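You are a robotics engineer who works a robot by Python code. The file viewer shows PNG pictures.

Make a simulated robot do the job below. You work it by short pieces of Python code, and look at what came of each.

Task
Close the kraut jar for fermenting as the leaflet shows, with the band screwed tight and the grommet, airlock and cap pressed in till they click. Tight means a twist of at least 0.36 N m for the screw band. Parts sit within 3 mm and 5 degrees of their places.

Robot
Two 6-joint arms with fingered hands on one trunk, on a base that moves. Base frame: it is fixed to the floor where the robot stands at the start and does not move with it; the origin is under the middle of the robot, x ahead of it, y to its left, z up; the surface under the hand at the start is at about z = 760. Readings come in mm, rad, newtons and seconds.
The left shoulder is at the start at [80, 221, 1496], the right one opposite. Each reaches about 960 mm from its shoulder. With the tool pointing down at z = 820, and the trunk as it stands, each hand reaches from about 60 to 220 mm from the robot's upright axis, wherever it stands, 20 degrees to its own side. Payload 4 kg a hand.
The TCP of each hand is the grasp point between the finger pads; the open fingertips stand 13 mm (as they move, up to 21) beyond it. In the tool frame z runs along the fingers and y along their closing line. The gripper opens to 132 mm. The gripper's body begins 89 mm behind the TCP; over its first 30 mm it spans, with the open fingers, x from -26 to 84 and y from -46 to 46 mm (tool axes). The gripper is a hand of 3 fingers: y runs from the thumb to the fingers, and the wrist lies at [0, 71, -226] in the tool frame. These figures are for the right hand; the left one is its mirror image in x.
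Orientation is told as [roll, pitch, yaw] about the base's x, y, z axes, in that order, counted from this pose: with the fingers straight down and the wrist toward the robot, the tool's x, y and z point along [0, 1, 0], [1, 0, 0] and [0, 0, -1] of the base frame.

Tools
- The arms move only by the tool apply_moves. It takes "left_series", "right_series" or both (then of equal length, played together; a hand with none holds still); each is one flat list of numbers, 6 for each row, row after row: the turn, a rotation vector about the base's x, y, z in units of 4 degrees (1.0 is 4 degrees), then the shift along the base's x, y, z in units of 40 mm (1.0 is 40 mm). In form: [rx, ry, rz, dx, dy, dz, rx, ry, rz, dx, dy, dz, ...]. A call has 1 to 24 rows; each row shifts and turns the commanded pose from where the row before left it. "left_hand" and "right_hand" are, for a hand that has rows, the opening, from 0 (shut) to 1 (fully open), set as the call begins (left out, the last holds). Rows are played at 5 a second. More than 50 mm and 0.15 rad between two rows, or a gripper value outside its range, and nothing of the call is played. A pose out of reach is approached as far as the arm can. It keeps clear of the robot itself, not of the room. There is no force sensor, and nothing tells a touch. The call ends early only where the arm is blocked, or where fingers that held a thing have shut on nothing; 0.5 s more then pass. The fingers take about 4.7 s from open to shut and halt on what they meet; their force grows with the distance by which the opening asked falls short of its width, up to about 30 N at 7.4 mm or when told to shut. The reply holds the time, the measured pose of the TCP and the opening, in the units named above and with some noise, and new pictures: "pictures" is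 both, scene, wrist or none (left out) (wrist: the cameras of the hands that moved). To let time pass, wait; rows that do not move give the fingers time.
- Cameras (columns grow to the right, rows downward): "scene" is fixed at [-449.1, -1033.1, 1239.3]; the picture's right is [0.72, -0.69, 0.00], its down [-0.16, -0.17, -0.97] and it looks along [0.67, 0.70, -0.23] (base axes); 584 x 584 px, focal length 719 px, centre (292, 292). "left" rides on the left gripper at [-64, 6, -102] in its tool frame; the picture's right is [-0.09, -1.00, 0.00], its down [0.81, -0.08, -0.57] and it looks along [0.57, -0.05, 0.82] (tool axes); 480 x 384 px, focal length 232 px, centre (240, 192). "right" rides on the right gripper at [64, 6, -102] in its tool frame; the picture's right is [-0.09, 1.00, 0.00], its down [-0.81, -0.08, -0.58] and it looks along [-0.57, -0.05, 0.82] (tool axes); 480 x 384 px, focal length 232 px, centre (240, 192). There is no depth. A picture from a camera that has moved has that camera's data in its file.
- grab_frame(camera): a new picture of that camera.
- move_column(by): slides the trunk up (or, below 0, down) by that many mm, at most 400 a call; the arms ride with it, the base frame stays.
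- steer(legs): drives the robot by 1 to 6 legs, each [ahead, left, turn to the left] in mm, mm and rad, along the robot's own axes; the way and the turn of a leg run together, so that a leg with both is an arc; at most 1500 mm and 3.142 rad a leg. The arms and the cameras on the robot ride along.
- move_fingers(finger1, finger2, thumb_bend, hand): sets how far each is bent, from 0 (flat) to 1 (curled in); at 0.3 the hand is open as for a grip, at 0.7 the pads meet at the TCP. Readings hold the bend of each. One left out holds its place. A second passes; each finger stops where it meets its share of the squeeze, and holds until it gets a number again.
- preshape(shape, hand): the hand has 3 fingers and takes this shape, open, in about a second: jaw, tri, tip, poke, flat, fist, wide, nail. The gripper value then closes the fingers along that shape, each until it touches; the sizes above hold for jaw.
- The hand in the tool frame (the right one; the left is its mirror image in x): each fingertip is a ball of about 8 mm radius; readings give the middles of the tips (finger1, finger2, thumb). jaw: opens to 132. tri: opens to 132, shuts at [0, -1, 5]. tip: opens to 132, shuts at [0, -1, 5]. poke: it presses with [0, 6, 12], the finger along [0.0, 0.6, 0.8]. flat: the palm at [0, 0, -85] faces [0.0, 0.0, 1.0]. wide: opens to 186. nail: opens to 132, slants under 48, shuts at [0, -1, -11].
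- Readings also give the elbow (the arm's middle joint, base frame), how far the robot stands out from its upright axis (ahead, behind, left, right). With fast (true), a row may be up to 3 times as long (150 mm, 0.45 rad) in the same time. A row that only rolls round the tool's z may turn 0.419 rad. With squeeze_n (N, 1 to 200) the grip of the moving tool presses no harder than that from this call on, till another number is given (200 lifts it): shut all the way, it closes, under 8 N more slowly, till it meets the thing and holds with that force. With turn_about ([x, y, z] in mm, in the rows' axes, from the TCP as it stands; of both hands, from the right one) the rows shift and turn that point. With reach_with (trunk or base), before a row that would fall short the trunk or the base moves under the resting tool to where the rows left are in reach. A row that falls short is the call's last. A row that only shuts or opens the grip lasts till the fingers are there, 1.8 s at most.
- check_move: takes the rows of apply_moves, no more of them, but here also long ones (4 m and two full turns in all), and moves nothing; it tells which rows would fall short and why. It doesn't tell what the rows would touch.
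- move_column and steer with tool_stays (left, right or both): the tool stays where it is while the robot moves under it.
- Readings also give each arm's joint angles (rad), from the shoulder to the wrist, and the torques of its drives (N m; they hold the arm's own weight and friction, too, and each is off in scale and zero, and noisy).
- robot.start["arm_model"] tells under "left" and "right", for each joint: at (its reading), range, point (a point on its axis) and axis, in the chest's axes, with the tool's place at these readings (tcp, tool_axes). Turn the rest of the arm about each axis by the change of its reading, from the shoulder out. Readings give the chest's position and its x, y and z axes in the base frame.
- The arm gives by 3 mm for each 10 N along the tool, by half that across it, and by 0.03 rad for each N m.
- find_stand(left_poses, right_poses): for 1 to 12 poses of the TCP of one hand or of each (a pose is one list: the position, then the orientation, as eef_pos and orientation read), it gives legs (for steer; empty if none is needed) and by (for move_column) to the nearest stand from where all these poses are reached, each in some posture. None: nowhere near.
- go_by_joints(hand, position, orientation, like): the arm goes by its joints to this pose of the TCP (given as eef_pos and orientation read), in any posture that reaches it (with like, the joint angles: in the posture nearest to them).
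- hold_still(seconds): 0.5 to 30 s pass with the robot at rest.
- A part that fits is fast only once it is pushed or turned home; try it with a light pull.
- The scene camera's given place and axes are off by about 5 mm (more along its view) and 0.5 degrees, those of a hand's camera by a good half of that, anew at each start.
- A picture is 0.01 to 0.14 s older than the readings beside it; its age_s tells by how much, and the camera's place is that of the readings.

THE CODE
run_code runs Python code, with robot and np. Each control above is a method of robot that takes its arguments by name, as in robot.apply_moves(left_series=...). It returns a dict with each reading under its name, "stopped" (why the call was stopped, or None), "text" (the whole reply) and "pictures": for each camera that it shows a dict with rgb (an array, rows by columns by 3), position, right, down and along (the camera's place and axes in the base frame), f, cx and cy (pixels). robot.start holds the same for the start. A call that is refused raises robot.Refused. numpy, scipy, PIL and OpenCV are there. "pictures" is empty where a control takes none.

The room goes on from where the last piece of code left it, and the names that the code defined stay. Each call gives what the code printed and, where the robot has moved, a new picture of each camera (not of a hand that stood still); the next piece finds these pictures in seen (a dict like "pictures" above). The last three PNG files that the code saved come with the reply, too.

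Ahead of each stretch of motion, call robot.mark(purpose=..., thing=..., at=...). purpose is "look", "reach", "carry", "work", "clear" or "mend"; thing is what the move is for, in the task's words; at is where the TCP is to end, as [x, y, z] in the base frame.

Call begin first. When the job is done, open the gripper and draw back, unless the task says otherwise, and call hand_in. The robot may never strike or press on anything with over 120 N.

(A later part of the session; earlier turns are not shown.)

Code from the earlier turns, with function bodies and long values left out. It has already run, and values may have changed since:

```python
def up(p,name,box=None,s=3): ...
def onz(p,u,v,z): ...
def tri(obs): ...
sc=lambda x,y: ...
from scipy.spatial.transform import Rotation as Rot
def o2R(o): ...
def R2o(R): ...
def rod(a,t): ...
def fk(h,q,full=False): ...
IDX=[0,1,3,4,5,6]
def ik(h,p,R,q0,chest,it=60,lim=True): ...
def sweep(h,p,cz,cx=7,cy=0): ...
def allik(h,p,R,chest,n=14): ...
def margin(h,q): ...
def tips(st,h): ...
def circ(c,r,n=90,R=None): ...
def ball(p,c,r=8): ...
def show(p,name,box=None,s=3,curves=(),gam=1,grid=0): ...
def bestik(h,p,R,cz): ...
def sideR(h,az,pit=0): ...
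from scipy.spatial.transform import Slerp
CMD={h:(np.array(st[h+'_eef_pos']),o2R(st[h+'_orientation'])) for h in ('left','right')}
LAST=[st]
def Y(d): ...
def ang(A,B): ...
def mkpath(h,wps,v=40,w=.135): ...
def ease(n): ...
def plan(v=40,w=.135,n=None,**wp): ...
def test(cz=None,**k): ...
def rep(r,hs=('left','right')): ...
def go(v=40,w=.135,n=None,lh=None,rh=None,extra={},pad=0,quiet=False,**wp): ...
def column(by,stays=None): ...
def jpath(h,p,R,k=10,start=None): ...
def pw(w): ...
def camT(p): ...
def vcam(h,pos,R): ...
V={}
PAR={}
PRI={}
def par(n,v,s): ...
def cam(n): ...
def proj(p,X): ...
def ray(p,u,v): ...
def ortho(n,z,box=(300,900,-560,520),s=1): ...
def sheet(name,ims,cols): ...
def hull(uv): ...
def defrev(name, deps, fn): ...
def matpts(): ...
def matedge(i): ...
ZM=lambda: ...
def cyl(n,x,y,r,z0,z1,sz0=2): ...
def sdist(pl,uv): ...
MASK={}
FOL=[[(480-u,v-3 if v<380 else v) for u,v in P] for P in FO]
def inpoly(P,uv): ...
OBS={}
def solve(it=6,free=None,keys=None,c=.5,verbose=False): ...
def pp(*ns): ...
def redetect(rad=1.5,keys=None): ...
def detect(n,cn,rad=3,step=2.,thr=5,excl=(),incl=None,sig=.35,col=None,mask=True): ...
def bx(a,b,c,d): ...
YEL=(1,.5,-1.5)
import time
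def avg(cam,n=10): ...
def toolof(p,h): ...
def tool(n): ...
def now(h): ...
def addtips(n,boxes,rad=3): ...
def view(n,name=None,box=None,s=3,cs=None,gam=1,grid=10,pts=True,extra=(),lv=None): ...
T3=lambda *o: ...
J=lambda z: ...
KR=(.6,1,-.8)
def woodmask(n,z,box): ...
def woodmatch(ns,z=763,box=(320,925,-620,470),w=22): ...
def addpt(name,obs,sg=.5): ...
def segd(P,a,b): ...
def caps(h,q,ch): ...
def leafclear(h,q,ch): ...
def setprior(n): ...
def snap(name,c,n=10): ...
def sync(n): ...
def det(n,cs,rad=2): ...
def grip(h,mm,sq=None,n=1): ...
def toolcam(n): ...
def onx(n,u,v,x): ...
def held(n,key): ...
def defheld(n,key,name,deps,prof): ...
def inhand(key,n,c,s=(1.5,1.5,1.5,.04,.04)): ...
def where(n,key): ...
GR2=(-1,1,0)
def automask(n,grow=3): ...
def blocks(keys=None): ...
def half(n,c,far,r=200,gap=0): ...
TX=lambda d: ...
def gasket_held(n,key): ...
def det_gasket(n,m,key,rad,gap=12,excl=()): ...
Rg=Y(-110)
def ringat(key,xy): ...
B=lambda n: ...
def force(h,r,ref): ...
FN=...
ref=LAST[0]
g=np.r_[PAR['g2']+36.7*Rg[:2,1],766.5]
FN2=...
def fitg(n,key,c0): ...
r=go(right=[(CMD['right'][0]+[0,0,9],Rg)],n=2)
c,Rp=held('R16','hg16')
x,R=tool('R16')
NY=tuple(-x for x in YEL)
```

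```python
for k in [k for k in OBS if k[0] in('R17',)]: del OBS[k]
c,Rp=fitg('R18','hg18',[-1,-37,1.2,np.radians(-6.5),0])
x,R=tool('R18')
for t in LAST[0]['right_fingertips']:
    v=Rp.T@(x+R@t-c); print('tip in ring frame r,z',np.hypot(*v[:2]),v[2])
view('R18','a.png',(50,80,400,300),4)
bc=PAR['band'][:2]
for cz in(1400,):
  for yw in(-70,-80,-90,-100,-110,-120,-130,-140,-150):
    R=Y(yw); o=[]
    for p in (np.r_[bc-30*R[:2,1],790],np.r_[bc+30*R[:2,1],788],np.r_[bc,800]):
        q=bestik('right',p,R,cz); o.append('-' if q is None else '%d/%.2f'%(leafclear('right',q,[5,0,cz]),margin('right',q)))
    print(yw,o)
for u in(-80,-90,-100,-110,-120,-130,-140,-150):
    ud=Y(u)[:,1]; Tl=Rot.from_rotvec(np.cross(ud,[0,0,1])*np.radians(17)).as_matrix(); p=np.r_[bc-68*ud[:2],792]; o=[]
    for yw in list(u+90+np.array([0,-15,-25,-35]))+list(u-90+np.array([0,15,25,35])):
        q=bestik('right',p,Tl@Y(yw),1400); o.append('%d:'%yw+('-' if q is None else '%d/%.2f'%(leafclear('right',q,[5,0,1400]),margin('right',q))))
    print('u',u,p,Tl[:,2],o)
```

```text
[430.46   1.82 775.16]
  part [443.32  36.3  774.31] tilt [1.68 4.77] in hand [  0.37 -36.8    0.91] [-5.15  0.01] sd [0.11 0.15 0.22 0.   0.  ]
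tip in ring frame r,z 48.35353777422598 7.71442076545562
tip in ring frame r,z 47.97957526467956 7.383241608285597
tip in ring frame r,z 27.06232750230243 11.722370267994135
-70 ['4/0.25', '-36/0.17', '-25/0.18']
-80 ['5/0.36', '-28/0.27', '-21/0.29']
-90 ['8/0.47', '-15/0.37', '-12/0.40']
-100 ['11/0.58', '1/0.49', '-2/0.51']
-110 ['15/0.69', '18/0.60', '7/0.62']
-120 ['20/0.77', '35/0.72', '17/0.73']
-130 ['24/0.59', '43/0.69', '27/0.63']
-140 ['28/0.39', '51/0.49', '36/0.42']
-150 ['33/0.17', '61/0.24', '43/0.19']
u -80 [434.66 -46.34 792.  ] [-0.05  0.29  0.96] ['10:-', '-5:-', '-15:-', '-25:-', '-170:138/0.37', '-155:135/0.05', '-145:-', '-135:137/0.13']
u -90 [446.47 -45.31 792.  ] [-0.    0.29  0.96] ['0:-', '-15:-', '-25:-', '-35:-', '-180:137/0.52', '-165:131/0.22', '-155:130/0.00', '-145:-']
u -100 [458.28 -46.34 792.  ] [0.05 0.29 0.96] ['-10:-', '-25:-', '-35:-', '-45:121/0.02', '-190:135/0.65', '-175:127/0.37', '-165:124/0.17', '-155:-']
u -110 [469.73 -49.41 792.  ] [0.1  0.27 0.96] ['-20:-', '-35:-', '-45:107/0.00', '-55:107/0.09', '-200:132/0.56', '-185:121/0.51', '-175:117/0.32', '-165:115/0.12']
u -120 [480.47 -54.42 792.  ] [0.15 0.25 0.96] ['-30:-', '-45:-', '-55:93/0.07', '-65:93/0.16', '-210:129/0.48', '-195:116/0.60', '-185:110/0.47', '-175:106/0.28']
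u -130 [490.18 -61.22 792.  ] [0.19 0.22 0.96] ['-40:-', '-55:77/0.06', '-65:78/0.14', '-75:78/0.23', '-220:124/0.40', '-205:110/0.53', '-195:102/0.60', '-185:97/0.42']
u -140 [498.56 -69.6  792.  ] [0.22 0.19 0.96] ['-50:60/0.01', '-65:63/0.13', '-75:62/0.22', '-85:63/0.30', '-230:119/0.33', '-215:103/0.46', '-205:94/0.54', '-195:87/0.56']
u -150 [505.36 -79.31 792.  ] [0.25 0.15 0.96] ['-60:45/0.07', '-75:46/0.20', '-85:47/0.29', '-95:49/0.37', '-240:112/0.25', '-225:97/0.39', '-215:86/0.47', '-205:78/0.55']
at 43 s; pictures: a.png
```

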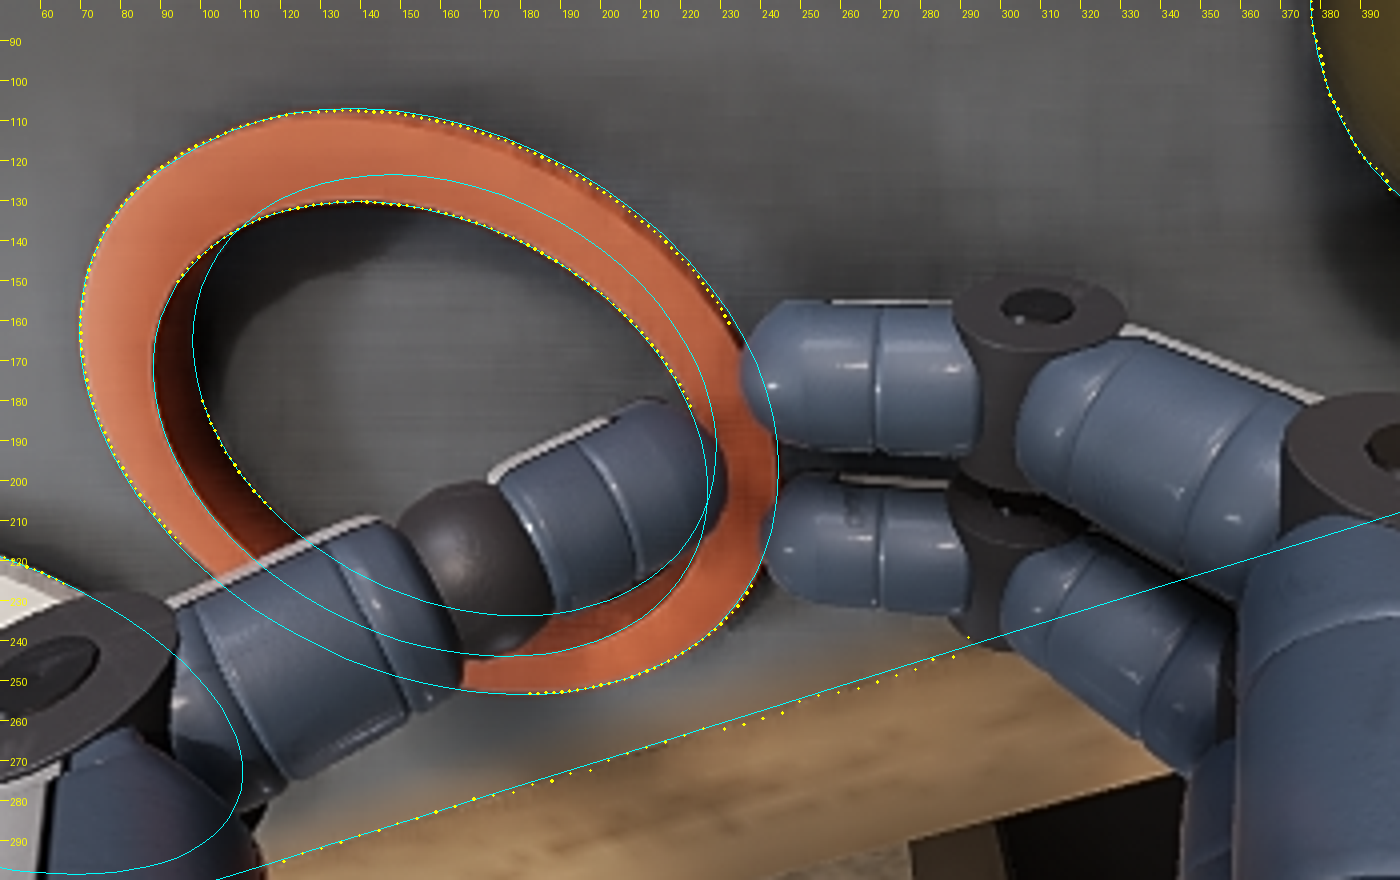

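```python
sync('R18')
def toolfor(c,Rp,key):
    v=PAR[key]; R=Rp@np.diag([1,-1,-1.])@Rot.from_rotvec([v[3],v[4],0]).as_matrix().T; return np.array(c)-R@v[:3],R
def ringpose(low,u,th):
    ud=Y(u)[:,1]; Tl=Rot.from_rotvec(np.cross(ud,[0,0,1])*np.radians(th)).as_matrix()
    return np.r_[low,770.8]+36.3*(Tl@ud),Tl@Y(u)@np.diag([1,-1,-1.])
c,Rp=held('R18','hg18'); low0=(c-36.3*Y(-110)[:,1])[:2]; u1=Y(-140)[:2,1]; low1=bc-100.7*u1
print(toolfor(*ringpose(low0,-110,5.1),'hg18')[0],CMD['right'][0])
wp=[toolfor(*ringpose(l,u,th),'hg18') for l,u,th in [(low0+[4,-8],-112,12),((low0+low1)/2+[6,6],-126,21),(low1-14*u1,-139,22),(low1-2*u1,-140,21),(low1,-140,18.3)]]
pw(wp); test(right=wp,v=12)
cl=[leafclear('right',bestik('right',p,R,1400),[5,0,1400]) for p,R in wp]; print(cl)
if min(cl)>25:
    robot.mark(purpose='mend',thing='gasket',at=wp[-1][0].tolist())
    r=go(right=wp,v=12); print(r['right_fingertips'])
    snap('R19','right');snap('S19','scene')
    par('hg19',PAR['hg18'],(3,3,3,.1,.1)); cs=gasket_held('R19','hg19')
    view('R19','a.png',None,3,cs=[*cs,'band','mat0','mat3','lid'])
    view('S19','b.png',box=(255,305,385,400),s=9,cs=['hgR19','band'],gam=.7)
```

```text
right true [430.46   1.82 775.16] [   0.03    0.09 -109.88] minus cmd [0.18 0.15 0.46] [ 0.08 -0.06  0.12]
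[430.43   1.98 774.9 ] [430.46   1.82 775.16]
   [432.  -4. 784.] [  -0.   -7. -112.]
   [455. -39. 795.] [  -0.  -16. -126.]
   [482. -84. 796.] [  -0.  -17. -139.]
   [472. -91. 795.] [  -0.  -16. -140.]
   [470. -93. 791.] [  -0.  -13. -140.]
right 12 rows; margins 0.68 0.59 0.52 0.45 0.39 0.36 0.33 0.31 0.29 0.26 0.26 0.28 end q [-0.3   0.03  1.66  0.19 -1.26  2.72] elbow [ 127.4  -205.81 1028.07]
every row is in reach
right fingertips at the last pose, as now bent (base frame): [[472.0, -108.0, 804.0], [457.0, -89.0, 803.0], [480.0, -86.0, 801.0]]
[np.float64(111.7711584237534), np.float64(103.44725810581184), np.float64(61.810347691828184), np.float64(50.023603768224746), np.float64(40.69882041094591)]
t 45.9 stopped None chest [2.8, 1.0, 1400.7]
  right [468.3, -93.8, 791.8] [   0.4   -13.58 -140.32] err [-1.38 -0.45  0.35] w 2.8 q [-0.3   0.02  1.66  0.18 -1.25  2.73] tau [ 2.32 11.21  6.67  0.5   0.34 -0.14]
[[11.8, 9.3, -11.0], [-12.4, 8.6, -10.6], [0.4, -11.2, -11.8]]
at 46 s; pictures: scene, right, a.png, b.png
```

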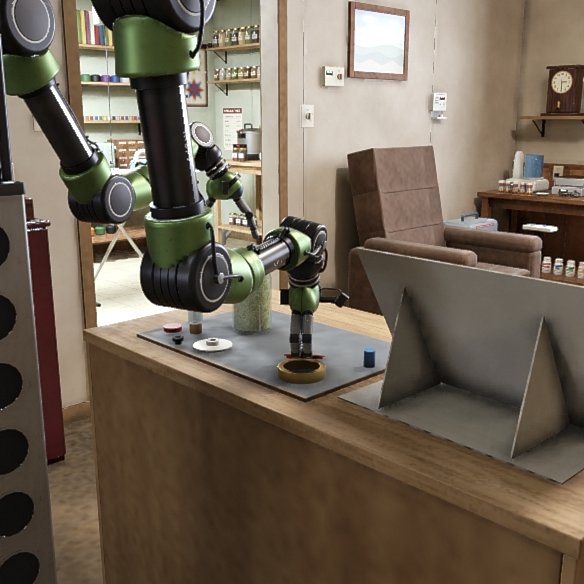

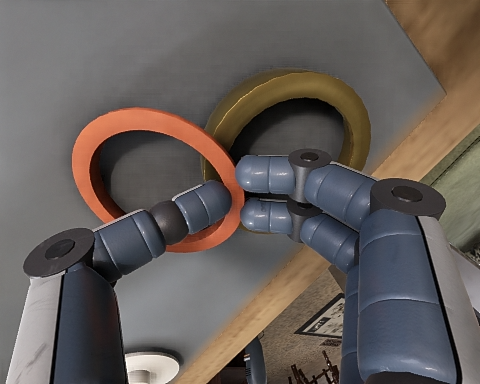

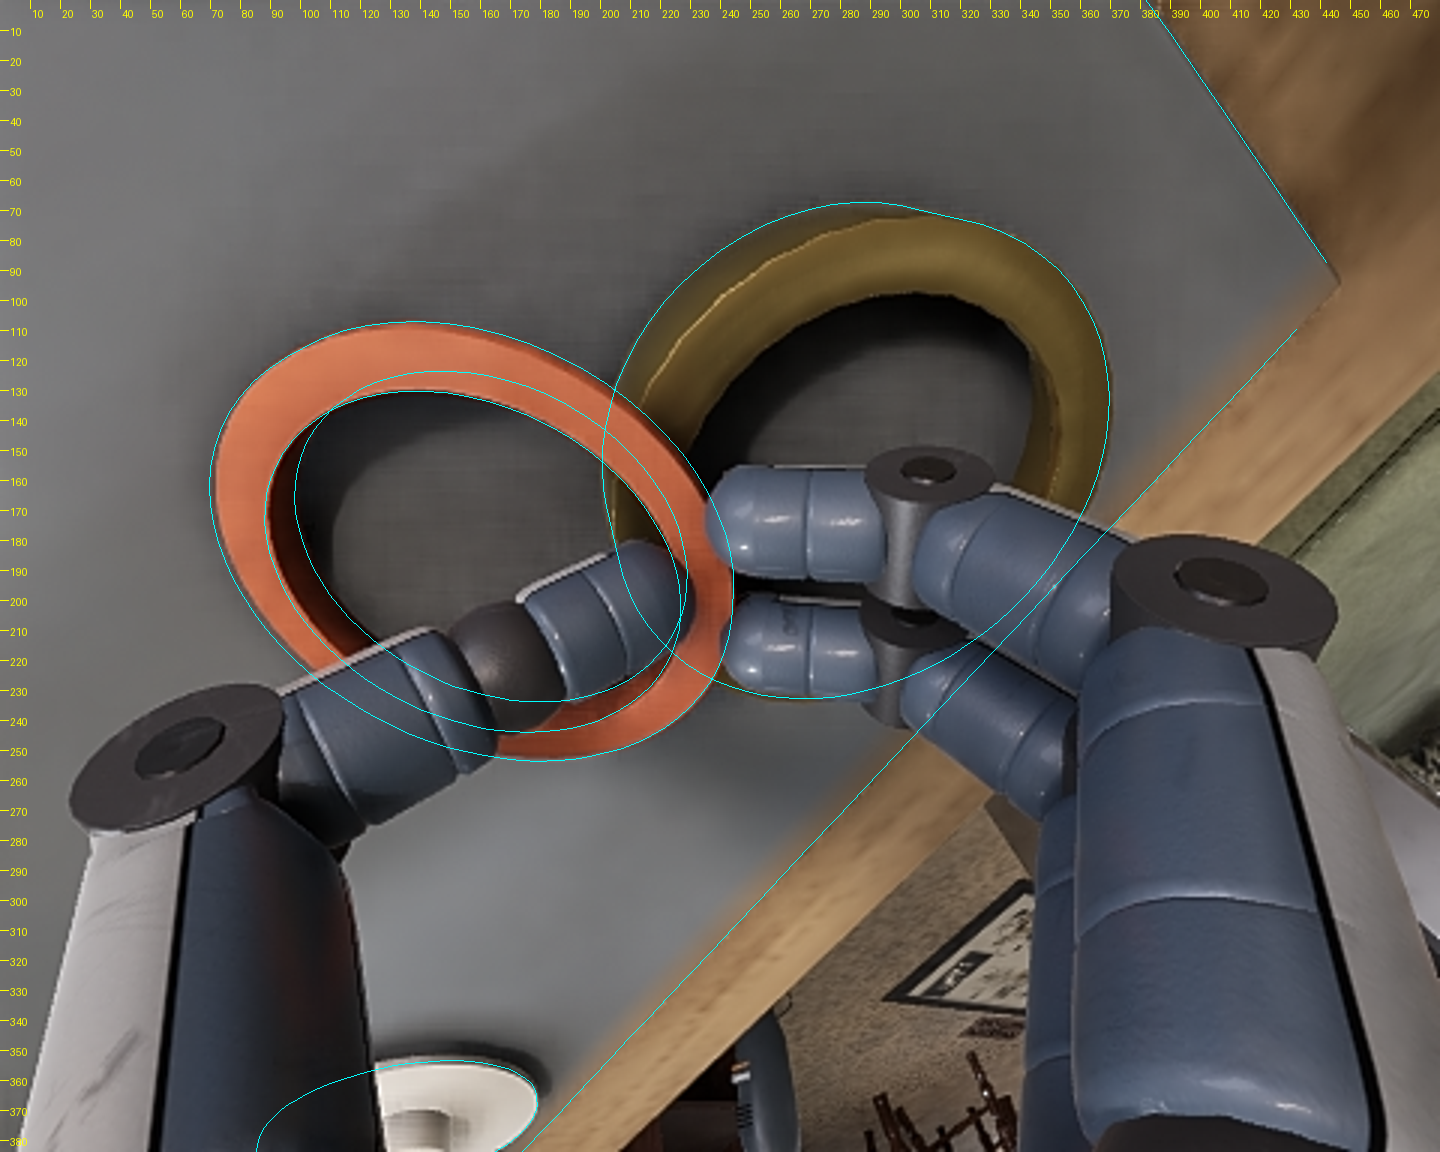

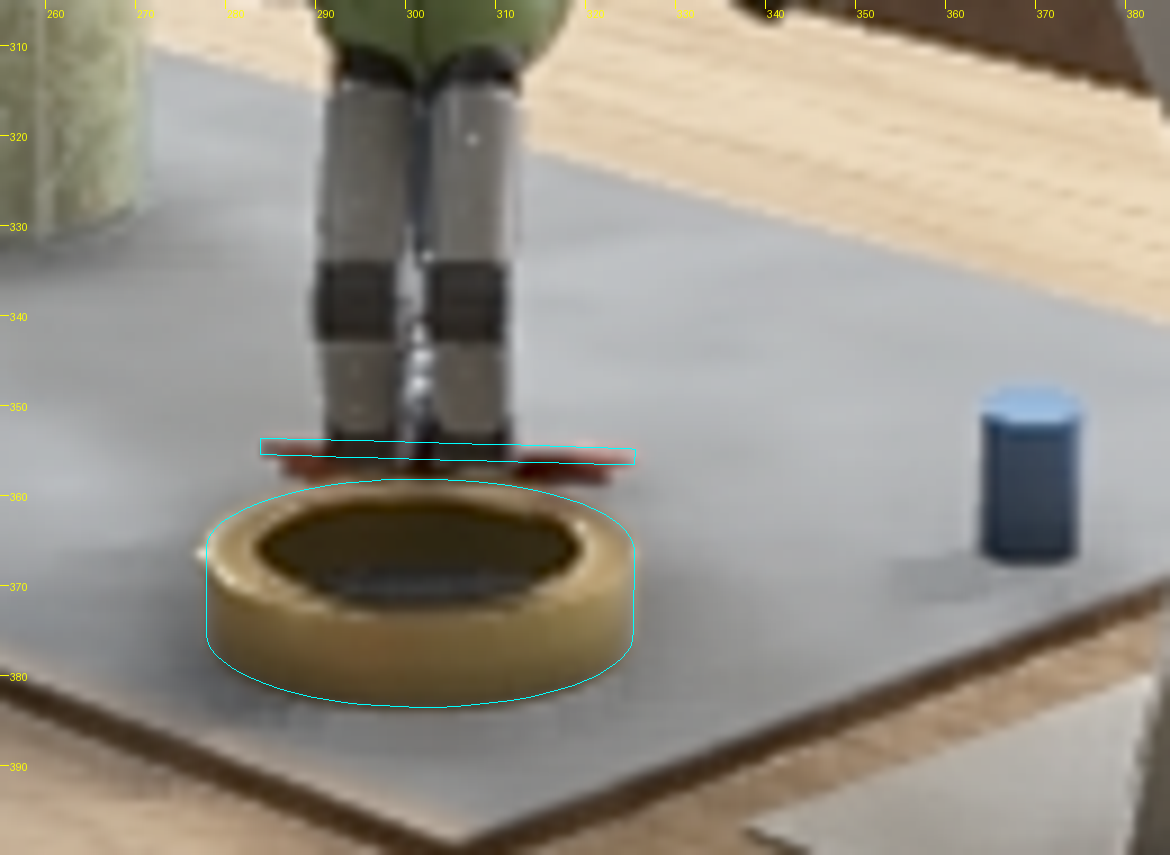

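```python
MASK['R19']=FN2
for rad in(3,1.5):
    det('R19',['mat0','mat3','lid'],rad); detect('R19','band',rad,col=YEL,thr=3,excl=[bx(190,120,250,240)]); det_gasket('R19','R19','hg19',rad); solve(3,free=['v_R19','hg19'])
c,Rp=where('R19','hg19'); sync('R19')
robot.mark(purpose='mend',thing='gasket',at=(c+Rp[:,2]*10).tolist())
r=grip('right',16)
nrm=Rp[:,2]
def lean(nrm): 
    a=np.cross([0,0,1],nrm); return Rot.from_rotvec(a/np.linalg.norm(a)*np.arcsin(np.linalg.norm(a))).as_matrix()
p0,R0_=CMD['right']
r=go(right=[(p0+nrm*14,R0_),((p0+c)/2+nrm*42,lean(nrm)@Y(-120))],v=14)
r=robot.preshape(shape='jaw',hand='right'); rep(r,['right'])
R2g=lean(nrm)@Y(-68)
r=go(right=[(c+nrm*36,R2g)],rh=92)
snap('R20','right');snap('S20','scene');automask('R20')
inhand('hg20','R20',c,(3,3,3,.1,.1)); PAR['hg20'][3:]=0; PRI['hg20'][0][3:]=0; cs=gasket_held('R20','hg20')
view('R20','a.png',None,3,cs=[*cs,'band','mat0','mat3','lid'])
view('S20','b.png',box=(255,305,385,400),s=9,cs=['hgR20','band'],gam=.7)
```

```text
part [495.65 -71.57 781.04] tilt [14.44 12.59] in hand [  0.34 -36.53   1.24] [-5.93  0.06] sd [0.11 0.15 0.2  0.   0.  ]
  right true [468.35 -93.8  790.84] [   0.4   -13.6  -140.28] minus cmd [-1.33 -0.45 -0.61] [-0.6   0.1  -0.18]
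t 47.1 stopped None chest [2.7, 1.0, 1400.7]
  right [468.5, -93.6, 791.7] [   0.4   -13.58 -140.32] err [0.15 0.2  0.86] w 14.2 q [-0.3   0.02  1.66  0.18 -1.25  2.73] tau [ 2.03 11.46  6.95  0.43  0.21 -0.11]
  tips [[12.1, 15.8, -10.0], [-11.8, 15.9, -10.0], [0.6, -17.0, -12.3]] [0.71, 0.71, 0.51]
t 48.6 stopped None chest [3.2, 1.1, 1400.7]
  right [493.4, -73.1, 825.1] [  -6.59  -18.33 -118.89] err [ 0.81  0.36 -0.42] w 14.2 q [-0.3   0.2   1.54  0.33 -1.52  2.46] tau [ 1.64 14.28  6.88  0.47  0.04 -0.06]
t 49.5 stopped None chest [3.0, 1.1, 1400.7]
  right [493.5, -73.2, 825.2] [  -6.65  -18.16 -118.95] err [ 0.91  0.26 -0.32] w 130.8 q [-0.3   0.2   1.54  0.33 -1.52  2.46] tau [ 2.08 14.42  6.4   0.49  0.09 -0.06]
t 51.6 stopped None chest [4.0, 1.1, 1401.0]
  right [505.9, -64.0, 815.7] [-18.62  -5.84 -67.04] err [ 1.17 -0.34  0.73] w 92.8 q [-0.27  0.41  1.17  0.59 -1.9   1.67] tau [ 2.77 18.24  5.92  0.72 -0.27 -0.09]
hg20 [-0.36 -0.35 37.12  0.1   0.32]
at 52 s; pictures: scene, right, a.png, b.png
```

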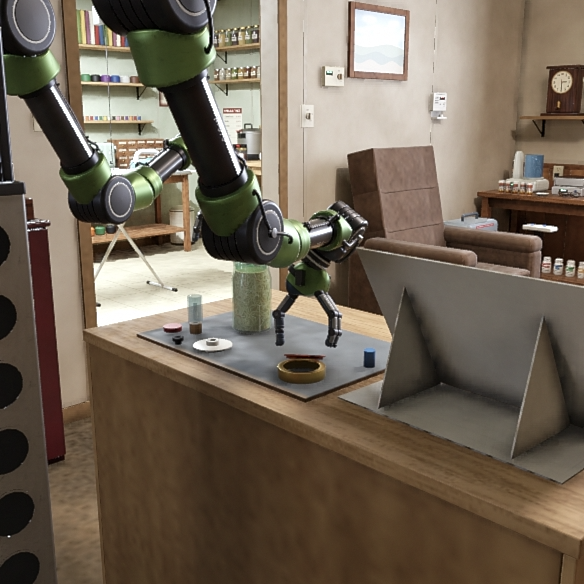

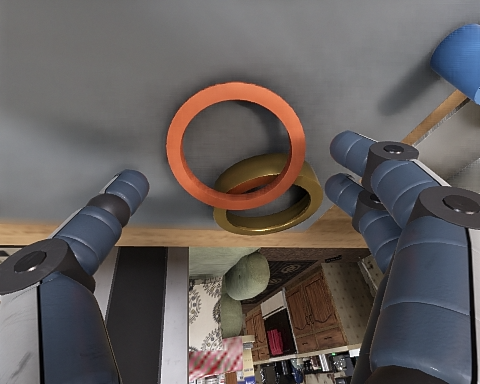

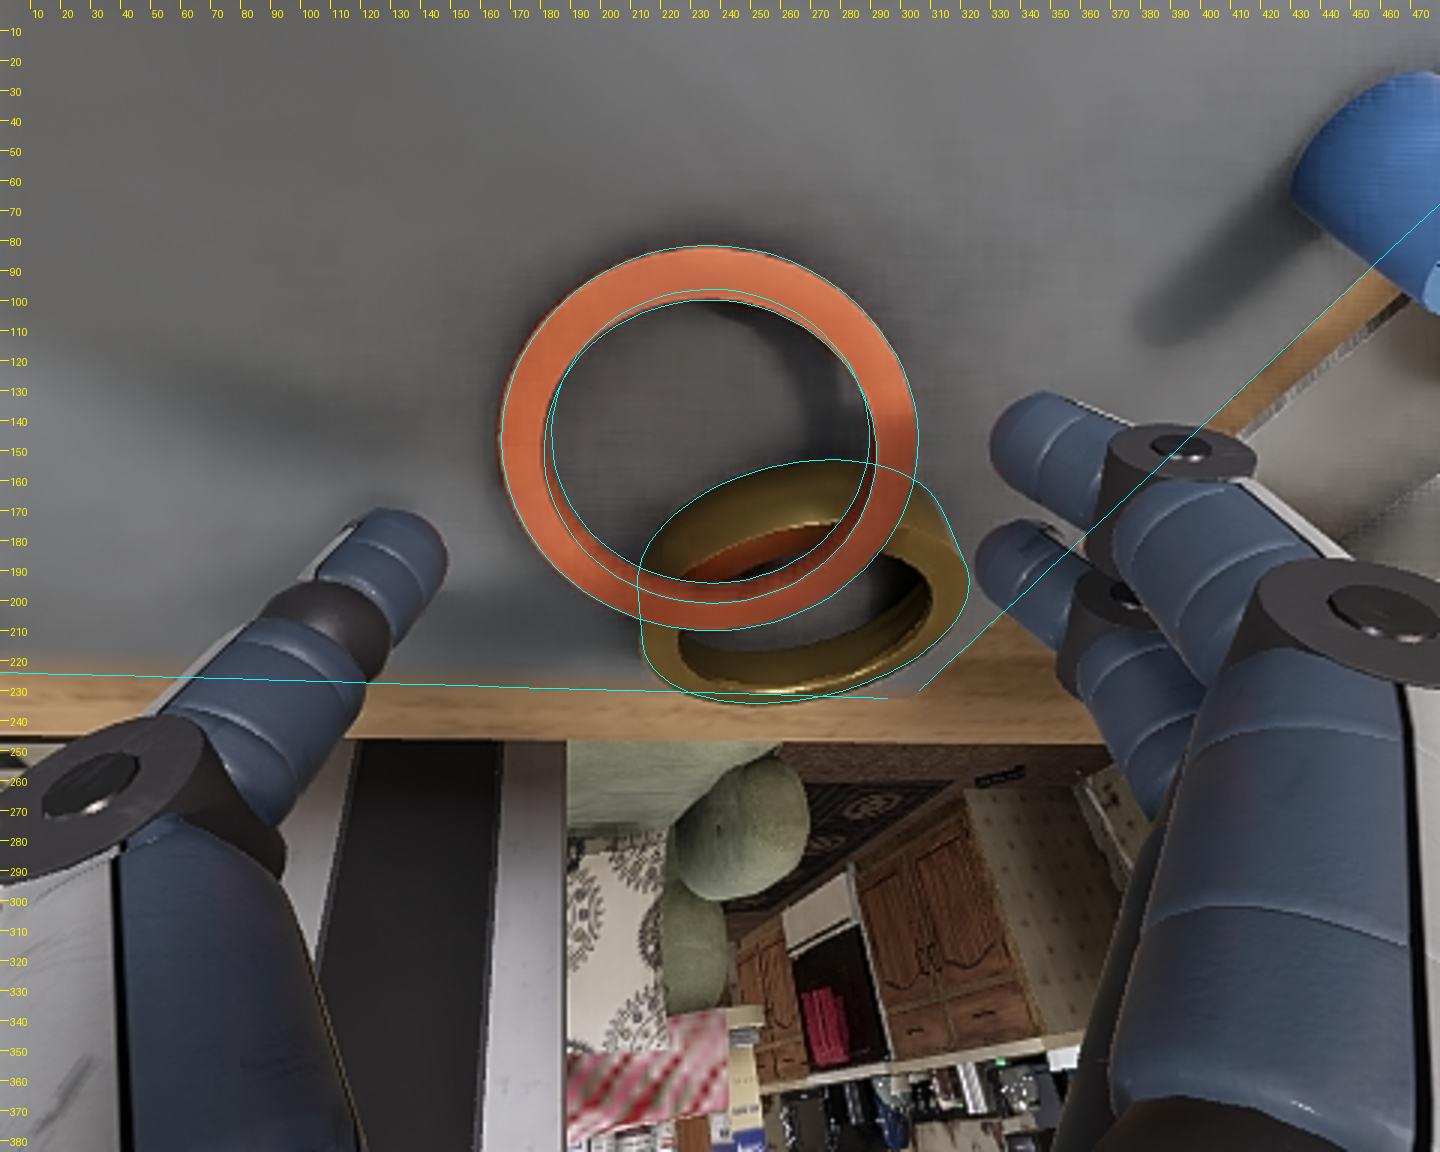

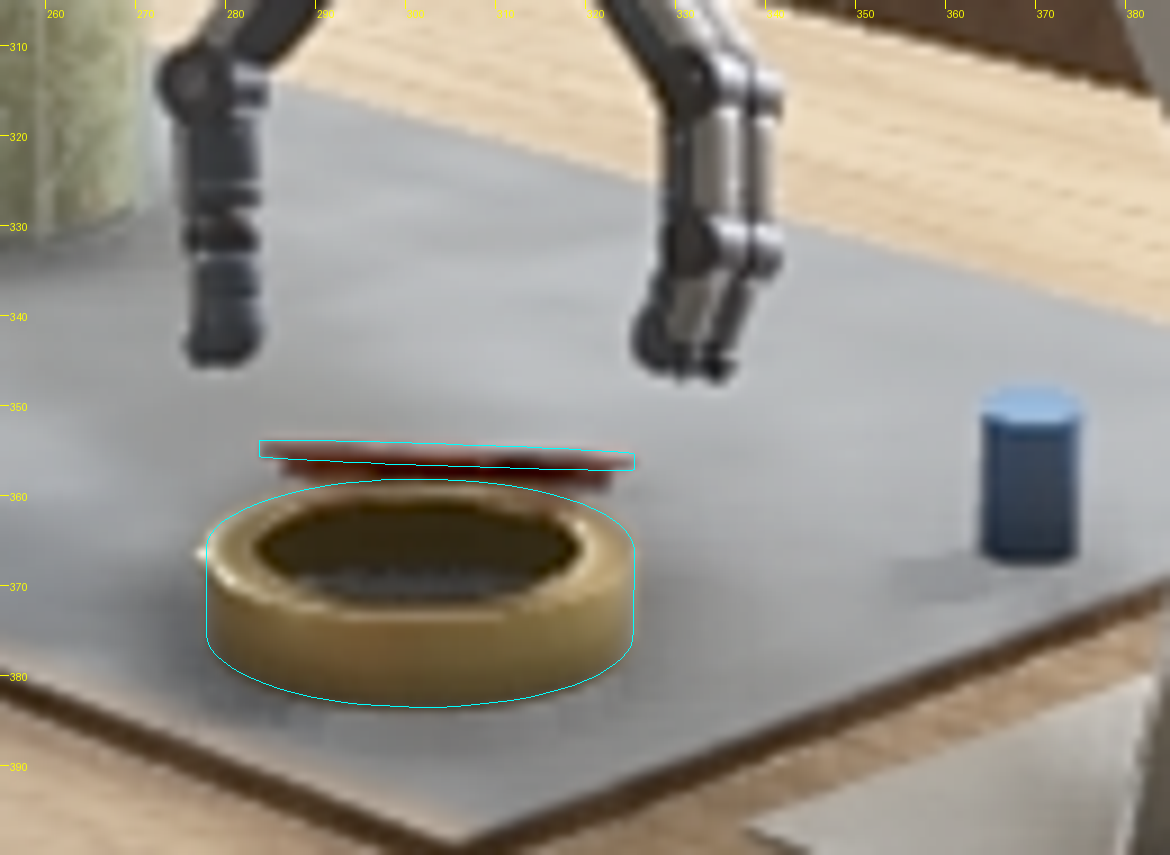

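```python
def tipsin(n,key):
    c,Rp=held(n,key); x,R=tool(n); h=V[n]['cam']; o=[]
    for t,z in zip(V[n]['st'][h+'_fingertips'],(4.9,4.85,3.95)):
        v=Rp.T@(x+R@[t[0],t[1],z]-c); o.append([np.hypot(*v[:2]),v[2]])
    print('  tips (r,z) on part',np.array(o).ravel()); return np.array(o)
def fitprop(n,key):
    for rad in(3,1.5):
        det(n,['mat0','mat3','float'],rad); det_gasket(n,n,key,rad); solve(3,free=['v_'+n,key])
    c,Rp=where(n,key); tipsin(n,key); return c,Rp
c,Rp=fitprop('R20','hg20'); sync('R20')
nrm=Rp[:,2]; R2g=lean(nrm)@Y(-68)@TX(-.55)
g=c+nrm*(6.0+4.45)-.0*R2g[:,1]
r=go(right=[(g+nrm*10,R2g),(g,R2g)],v=7)
snap('R21','right');automask('R21');snap('S21','scene')
def handpar(key,n,c,Rp,s=(2,2,2,.05,.05)):
    x,R=tool(n); z=-R.T@Rp[:,2]; par(key,np.r_[R.T@(np.array(c)-x),-z[1],z[0]],s)
handpar('hg21','R21',c,Rp); gasket_held('R21','hg21'); fitprop('R21','hg21'); sync('R21')
view('R21','a.png',(110,70,390,270),5)
x,R=tool('R21'); view('S21','b.png',box=(265,325,345,385),s=14,cs=['hgR21','band'],gam=.7,extra=[ball(cam('S21'),x+R@t,8.3) for t in r['right_fingertips']])
```

```text
part [496.22 -71.58 781.38] tilt [14.73 12.37] in hand [-0.1  -0.64 36.56] [-0.17 -0.11] sd [0.12 0.06 0.27 0.01 0.01]
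  tips (r,z) on part [56.2  31.53 55.71 31.53 54.06 32.77]
  right true [505.93 -64.36 815.89] [-18.6   -5.81 -67.07] minus cmd [ 1.2  -0.7   0.92] [ 0.4   0.24 -0.1 ]
t 52.9 stopped None chest [3.9, 1.0, 1401.0]
  right [496.8, -68.4, 790.6] [-18.91  -6.93 -67.04] err [-2.1   0.92 -0.62] w 92.8 q [-0.27  0.39  1.12  0.56 -1.84  1.64] tau [ 1.94 16.81  5.83  0.59 -0.14 -0.09]
  part [496.14 -71.73 781.34] tilt [14.76 12.21] in hand [ 0.37  0.11 10.33] [1.04 0.18] sd [0.1  0.05 0.18 0.   0.  ]
  tips (r,z) on part [55.18  6.38 54.87  6.49 55.02  5.38]
  right true [498.39 -69.37 791.16] [-18.87  -6.88 -66.99] minus cmd [-0.52 -0.05 -0.07] [-0.41 -0.04 -0.16]
at 53 s; pictures: scene, right, a.png, b.png
```

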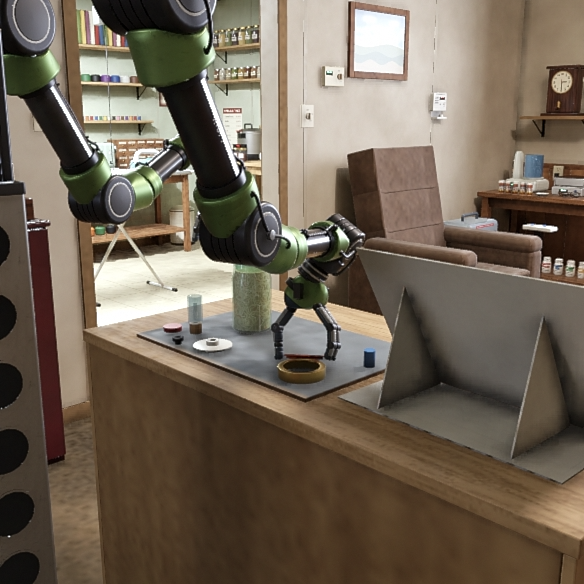

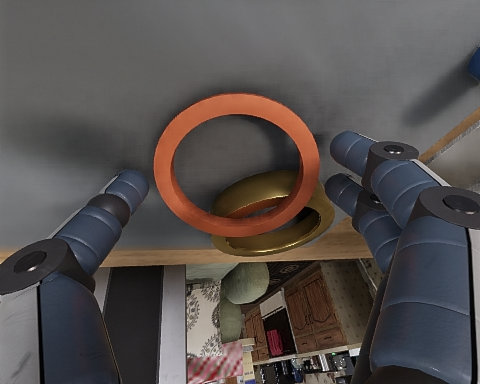

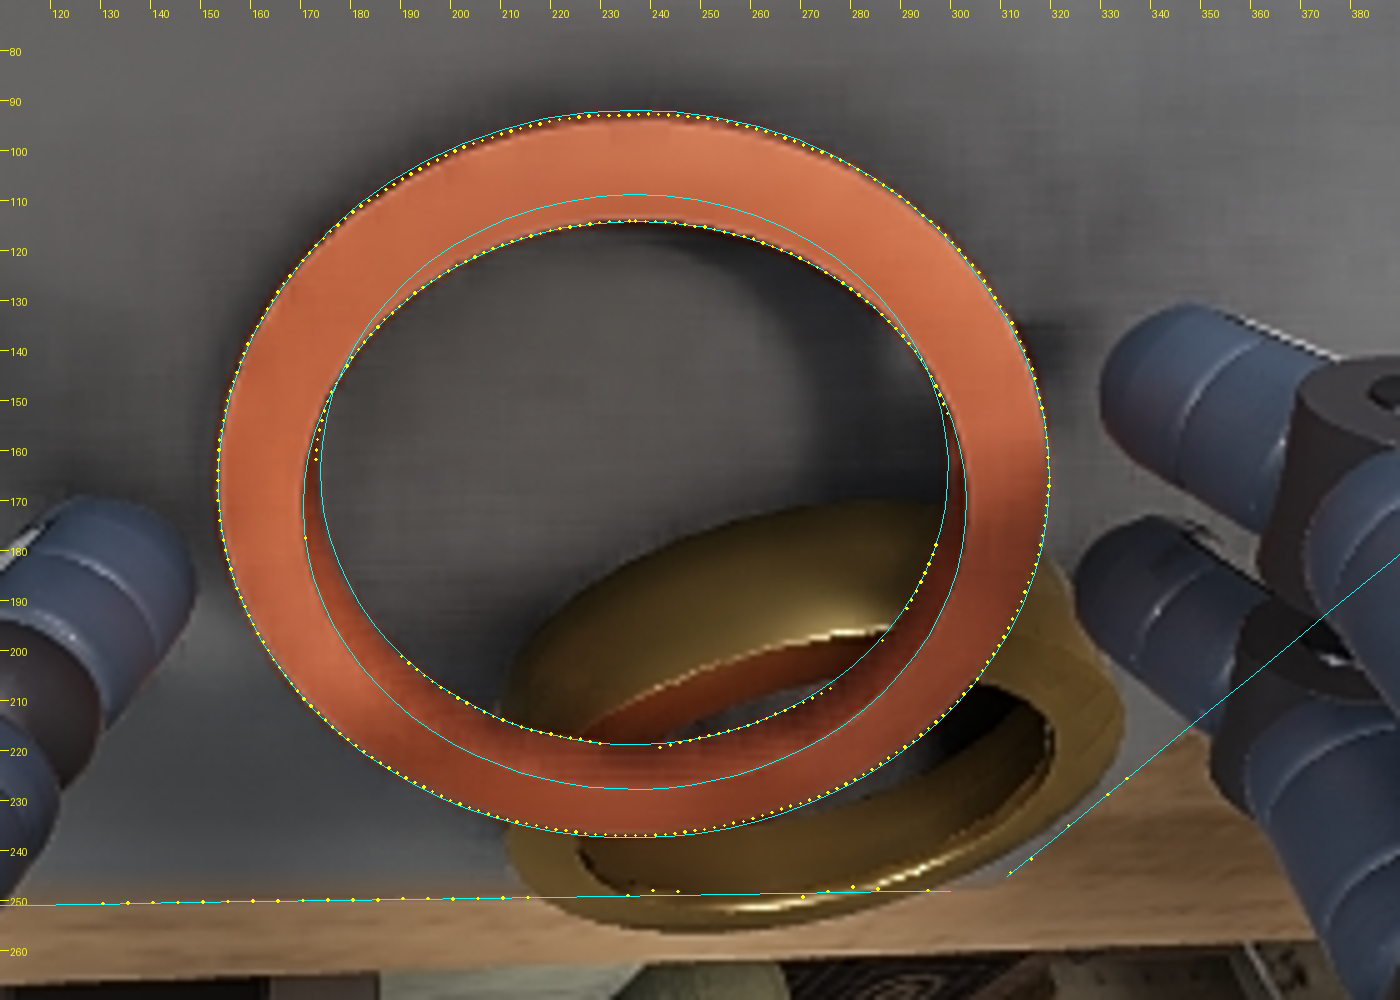

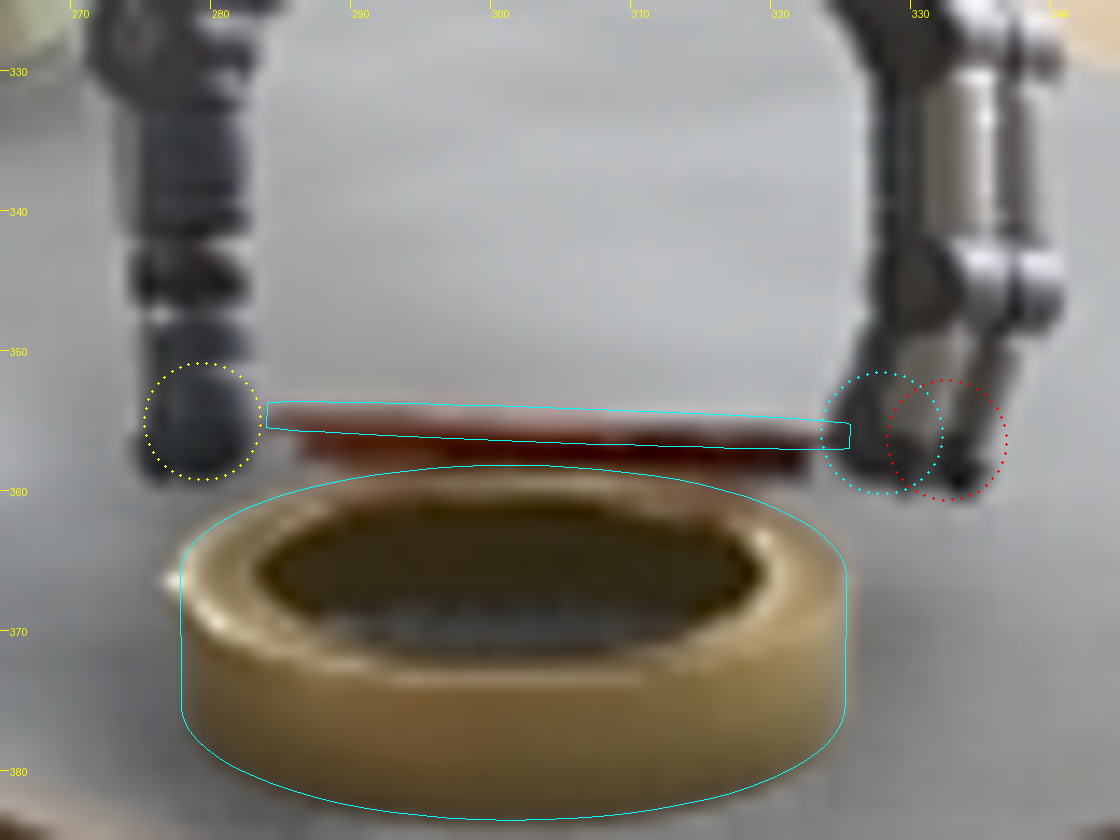

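```python
r=grip('right',0,4)
time.sleep(1)
snap('R22','right');automask('R22'); par('hg22',PAR['hg21'],(2,2,2,.05,.05)); gasket_held('R22','hg22'); fitprop('R22','hg22')
robot.mark(purpose='carry',thing='gasket',at=[*PAR['jar'],943])
p0,R0_=CMD['right']
r=go(right=[(p0+[4,5,20],R0_)],v=8)
snap('R23','right');automask('R23'); par('hg23',PAR['hg22'],(2,2,2,.05,.05)); gasket_held('R23','hg23'); fitprop('R23','hg23'); sync('R23')
view('R23','a.png',(110,70,390,270),4)
```

```text
t 54.2 stopped None chest [4.0, 1.0, 1401.0]
  right [496.8, -68.3, 790.6] [-18.79  -6.93 -67.04] err [-1.59  1.07 -0.56] w 76.7 q [-0.27  0.39  1.12  0.56 -1.84  1.64] tau [ 2.18 17.29  5.78  0.65 -0.21 -0.02]
  tips [[11.6, 44.6, 5.2], [-12.0, 45.1, 4.5], [0.6, -48.0, 3.7]] [0.48, 0.47, 0.46]
  part [495.57 -70.66 781.46] tilt [14.58 12.34] in hand [ 0.23 -1.04 10.17] [0.85 0.23] sd [0.11 0.06 0.22 0.   0.  ]
  tips (r,z) on part [46.96  5.89 47.64  6.05 47.05  5.52]
t 55.3 stopped None chest [4.0, 1.1, 1401.0]
  right [503.1, -65.7, 810.9] [-18.79  -6.93 -67.04] err [ 0.71 -1.33 -0.26] w 76.6 q [-0.28  0.41  1.17  0.57 -1.89  1.67] tau [ 2.63 17.26  6.33  0.67 -0.26  0.05]
  part [500.97 -66.57 801.27] tilt [14.43 12.13] in hand [ 0.34 -1.06 10.12] [0.96 0.51] sd [0.11 0.06 0.21 0.   0.  ]
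  tips (r,z) on part [46.94  5.89 47.67  6.16 47.04  5.39]
  right true [503.64 -65.32 811.02] [-18.84  -6.82 -66.94] minus cmd [ 1.25 -0.95 -0.14] [0.06 0.   0.06]
at 55 s; pictures: scene, right, a.png
```

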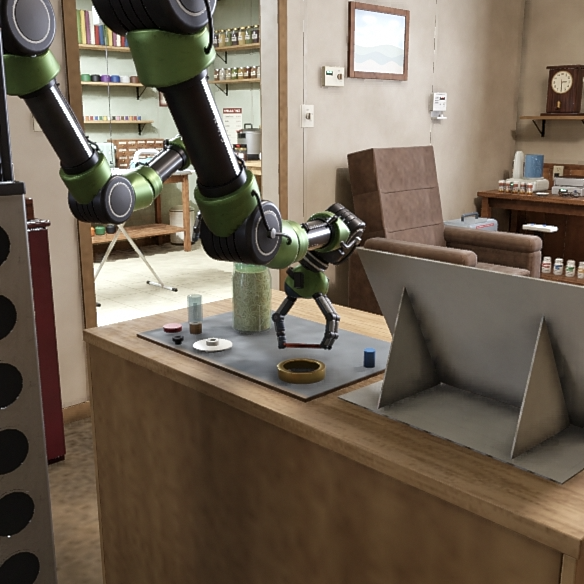

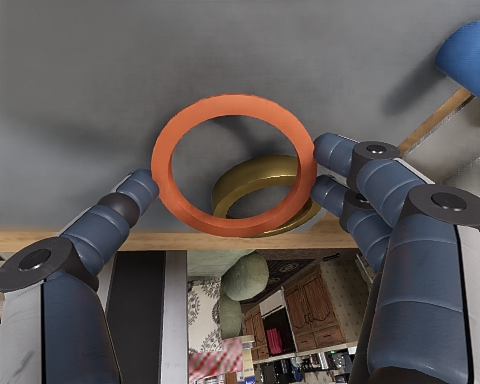

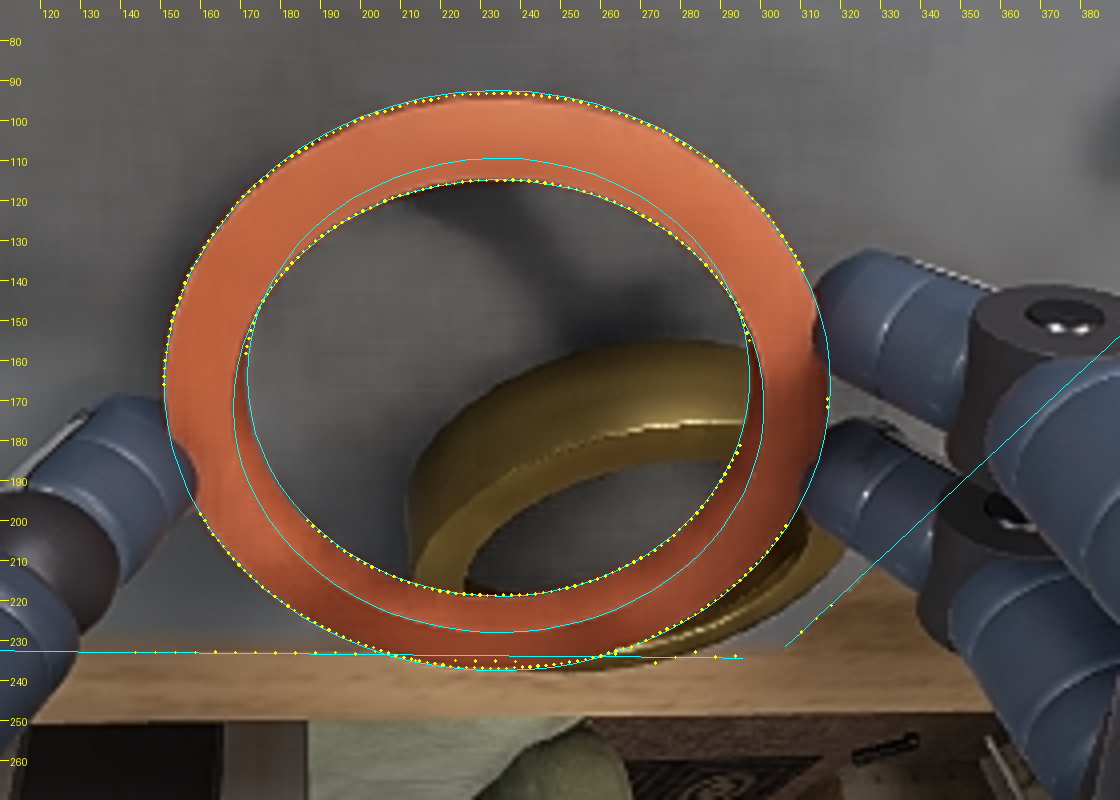

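```python
FL=np.diag([1,-1,-1.])
jt,Rj=toolfor([*PAR['jar'],PAR['neck'][1]+8],Y(-80)@FL,'hg23')
p0,R0_=CMD['right']; mid=Slerp([0,1],Rot.from_matrix([R0_,Rj]))
wp=[(p0+[14,45,115],mid(.6).as_matrix()),(jt+[-35,-110,22],Rj),(jt+[-3,-10,11],Rj),(jt,Rj)]
test(right=wp,v=26)
r=go(right=wp,v=26)
snap('R24','right');snap('L24','left');snap('S24','scene');automask('R24');MASK['L24']=FOL
def fitjar_g(k,c0):
    n,l,key='R'+k,'L'+k,'hg'+k
    par(key,c0,[1.5,1.5,1.5,.04,.04]); gasket_held(n,key)
    for rad in(3,1.5):
        det(n,['mat2','band'],rad); det(l,['mat1','mat2','lid','cap'],rad)
        detect(n,'kbody',rad,col=KR,incl=[bx(170,30,310,88)]); detect(l,'kbody',rad,col=KR,incl=[bx(200,150,320,280)])
        detect(n,'w3',rad,col=GR2,thr=2,incl=[bx(180,150,300,212)]); detect(l,'w3',rad,col=GR2,thr=2,incl=[bx(220,260,320,288)])
        det_gasket(n,n,key,rad); det_gasket(l,n,key,rad,gap=3,excl=[bx(228,295,272,384),bx(280,325,320,384)])
        solve(3,free=['v_'+n,'v_'+l,key])
    tipsin(n,key); return where(n,key)
if not r['stopped']:
    fitjar_g('24',PAR['hg23']); detect('R24','mouth',2,col=(1,0,-1),thr=2,incl=[bx(195,70,285,92)]); solve(2)
    where('R24','hg24'); pp('m_right','m_left','jar','neck','w3'); sync('R24')
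    view('R24','a.png',(120,40,360,260),5)
    sheet('b.png',[view('L24',box=(200,240,340,384),s=6),view('S24',box=(222,230,282,290),s=10,cs=['hgR24'])],2)
```

```text
right 14 rows; margins 0.09 0.06 0.04 0.04 0.06 0.08 0.12 0.17 0.23 0.29 0.35 0.42 0.47 0.51 end q [-0.58  0.74  1.04  0.62 -1.5   2.03] elbow [ 313.51  -65.17 1151.24]
every row is in reach
right fingertips at the last pose, as now bent (base frame): [[604.0, 148.0, 950.0], [580.0, 144.0, 950.0], [576.0, 237.0, 950.0]]
t 58.6 stopped None chest [4.2, 1.0, 1400.2]
  right [583.6, 191.2, 954.1] [ -0.74  -1.03 -79.76] err [-1.62  2.   -0.89] w 76.6 q [-0.59  0.73  1.06  0.62 -1.5   2.03] tau [ 1.56 22.67  6.89  0.78  0.23 -0.15]
  tips (r,z) on part [46.97  6.15 47.7   6.4  47.01  5.21]
  part [584.2  192.12 942.95] tilt [ 0.26 -0.14] in hand [ 0.35 -1.11 10.16] [1.22 0.45] sd [0.07 0.06 0.14 0.   0.  ]
  part [583.94 192.03 942.88] tilt [-0.02 -0.01] in hand [ 0.12 -1.01 10.37] [1.05 0.73] sd [0.22 0.14 0.4  0.   0.  ]
m_right [ 1.43 -2.01  5.82 -1.28  1.89  0.13] +- [0.16 0.25 0.35 0.52 0.62 0.56]
m_left [ 0.49  0.43  6.38  0.66  0.84 -1.98] +- [0.24 0.32 0.5  0.93 0.8  0.75]
jar [585.18 190.11] +- [0.19 0.18]
neck [ 40.23 936.75] +- [0.28 0.39]
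w3 [584.9  191.2  907.94] +- [0.22 0.21 0.44]
  right true [584.1  191.23 953.27] [ -0.71  -1.05 -79.78] minus cmd [-1.11  2.03 -1.72] [-0.12  0.19  0.21]
at 59 s; pictures: scene, right, a.png, b.png
```

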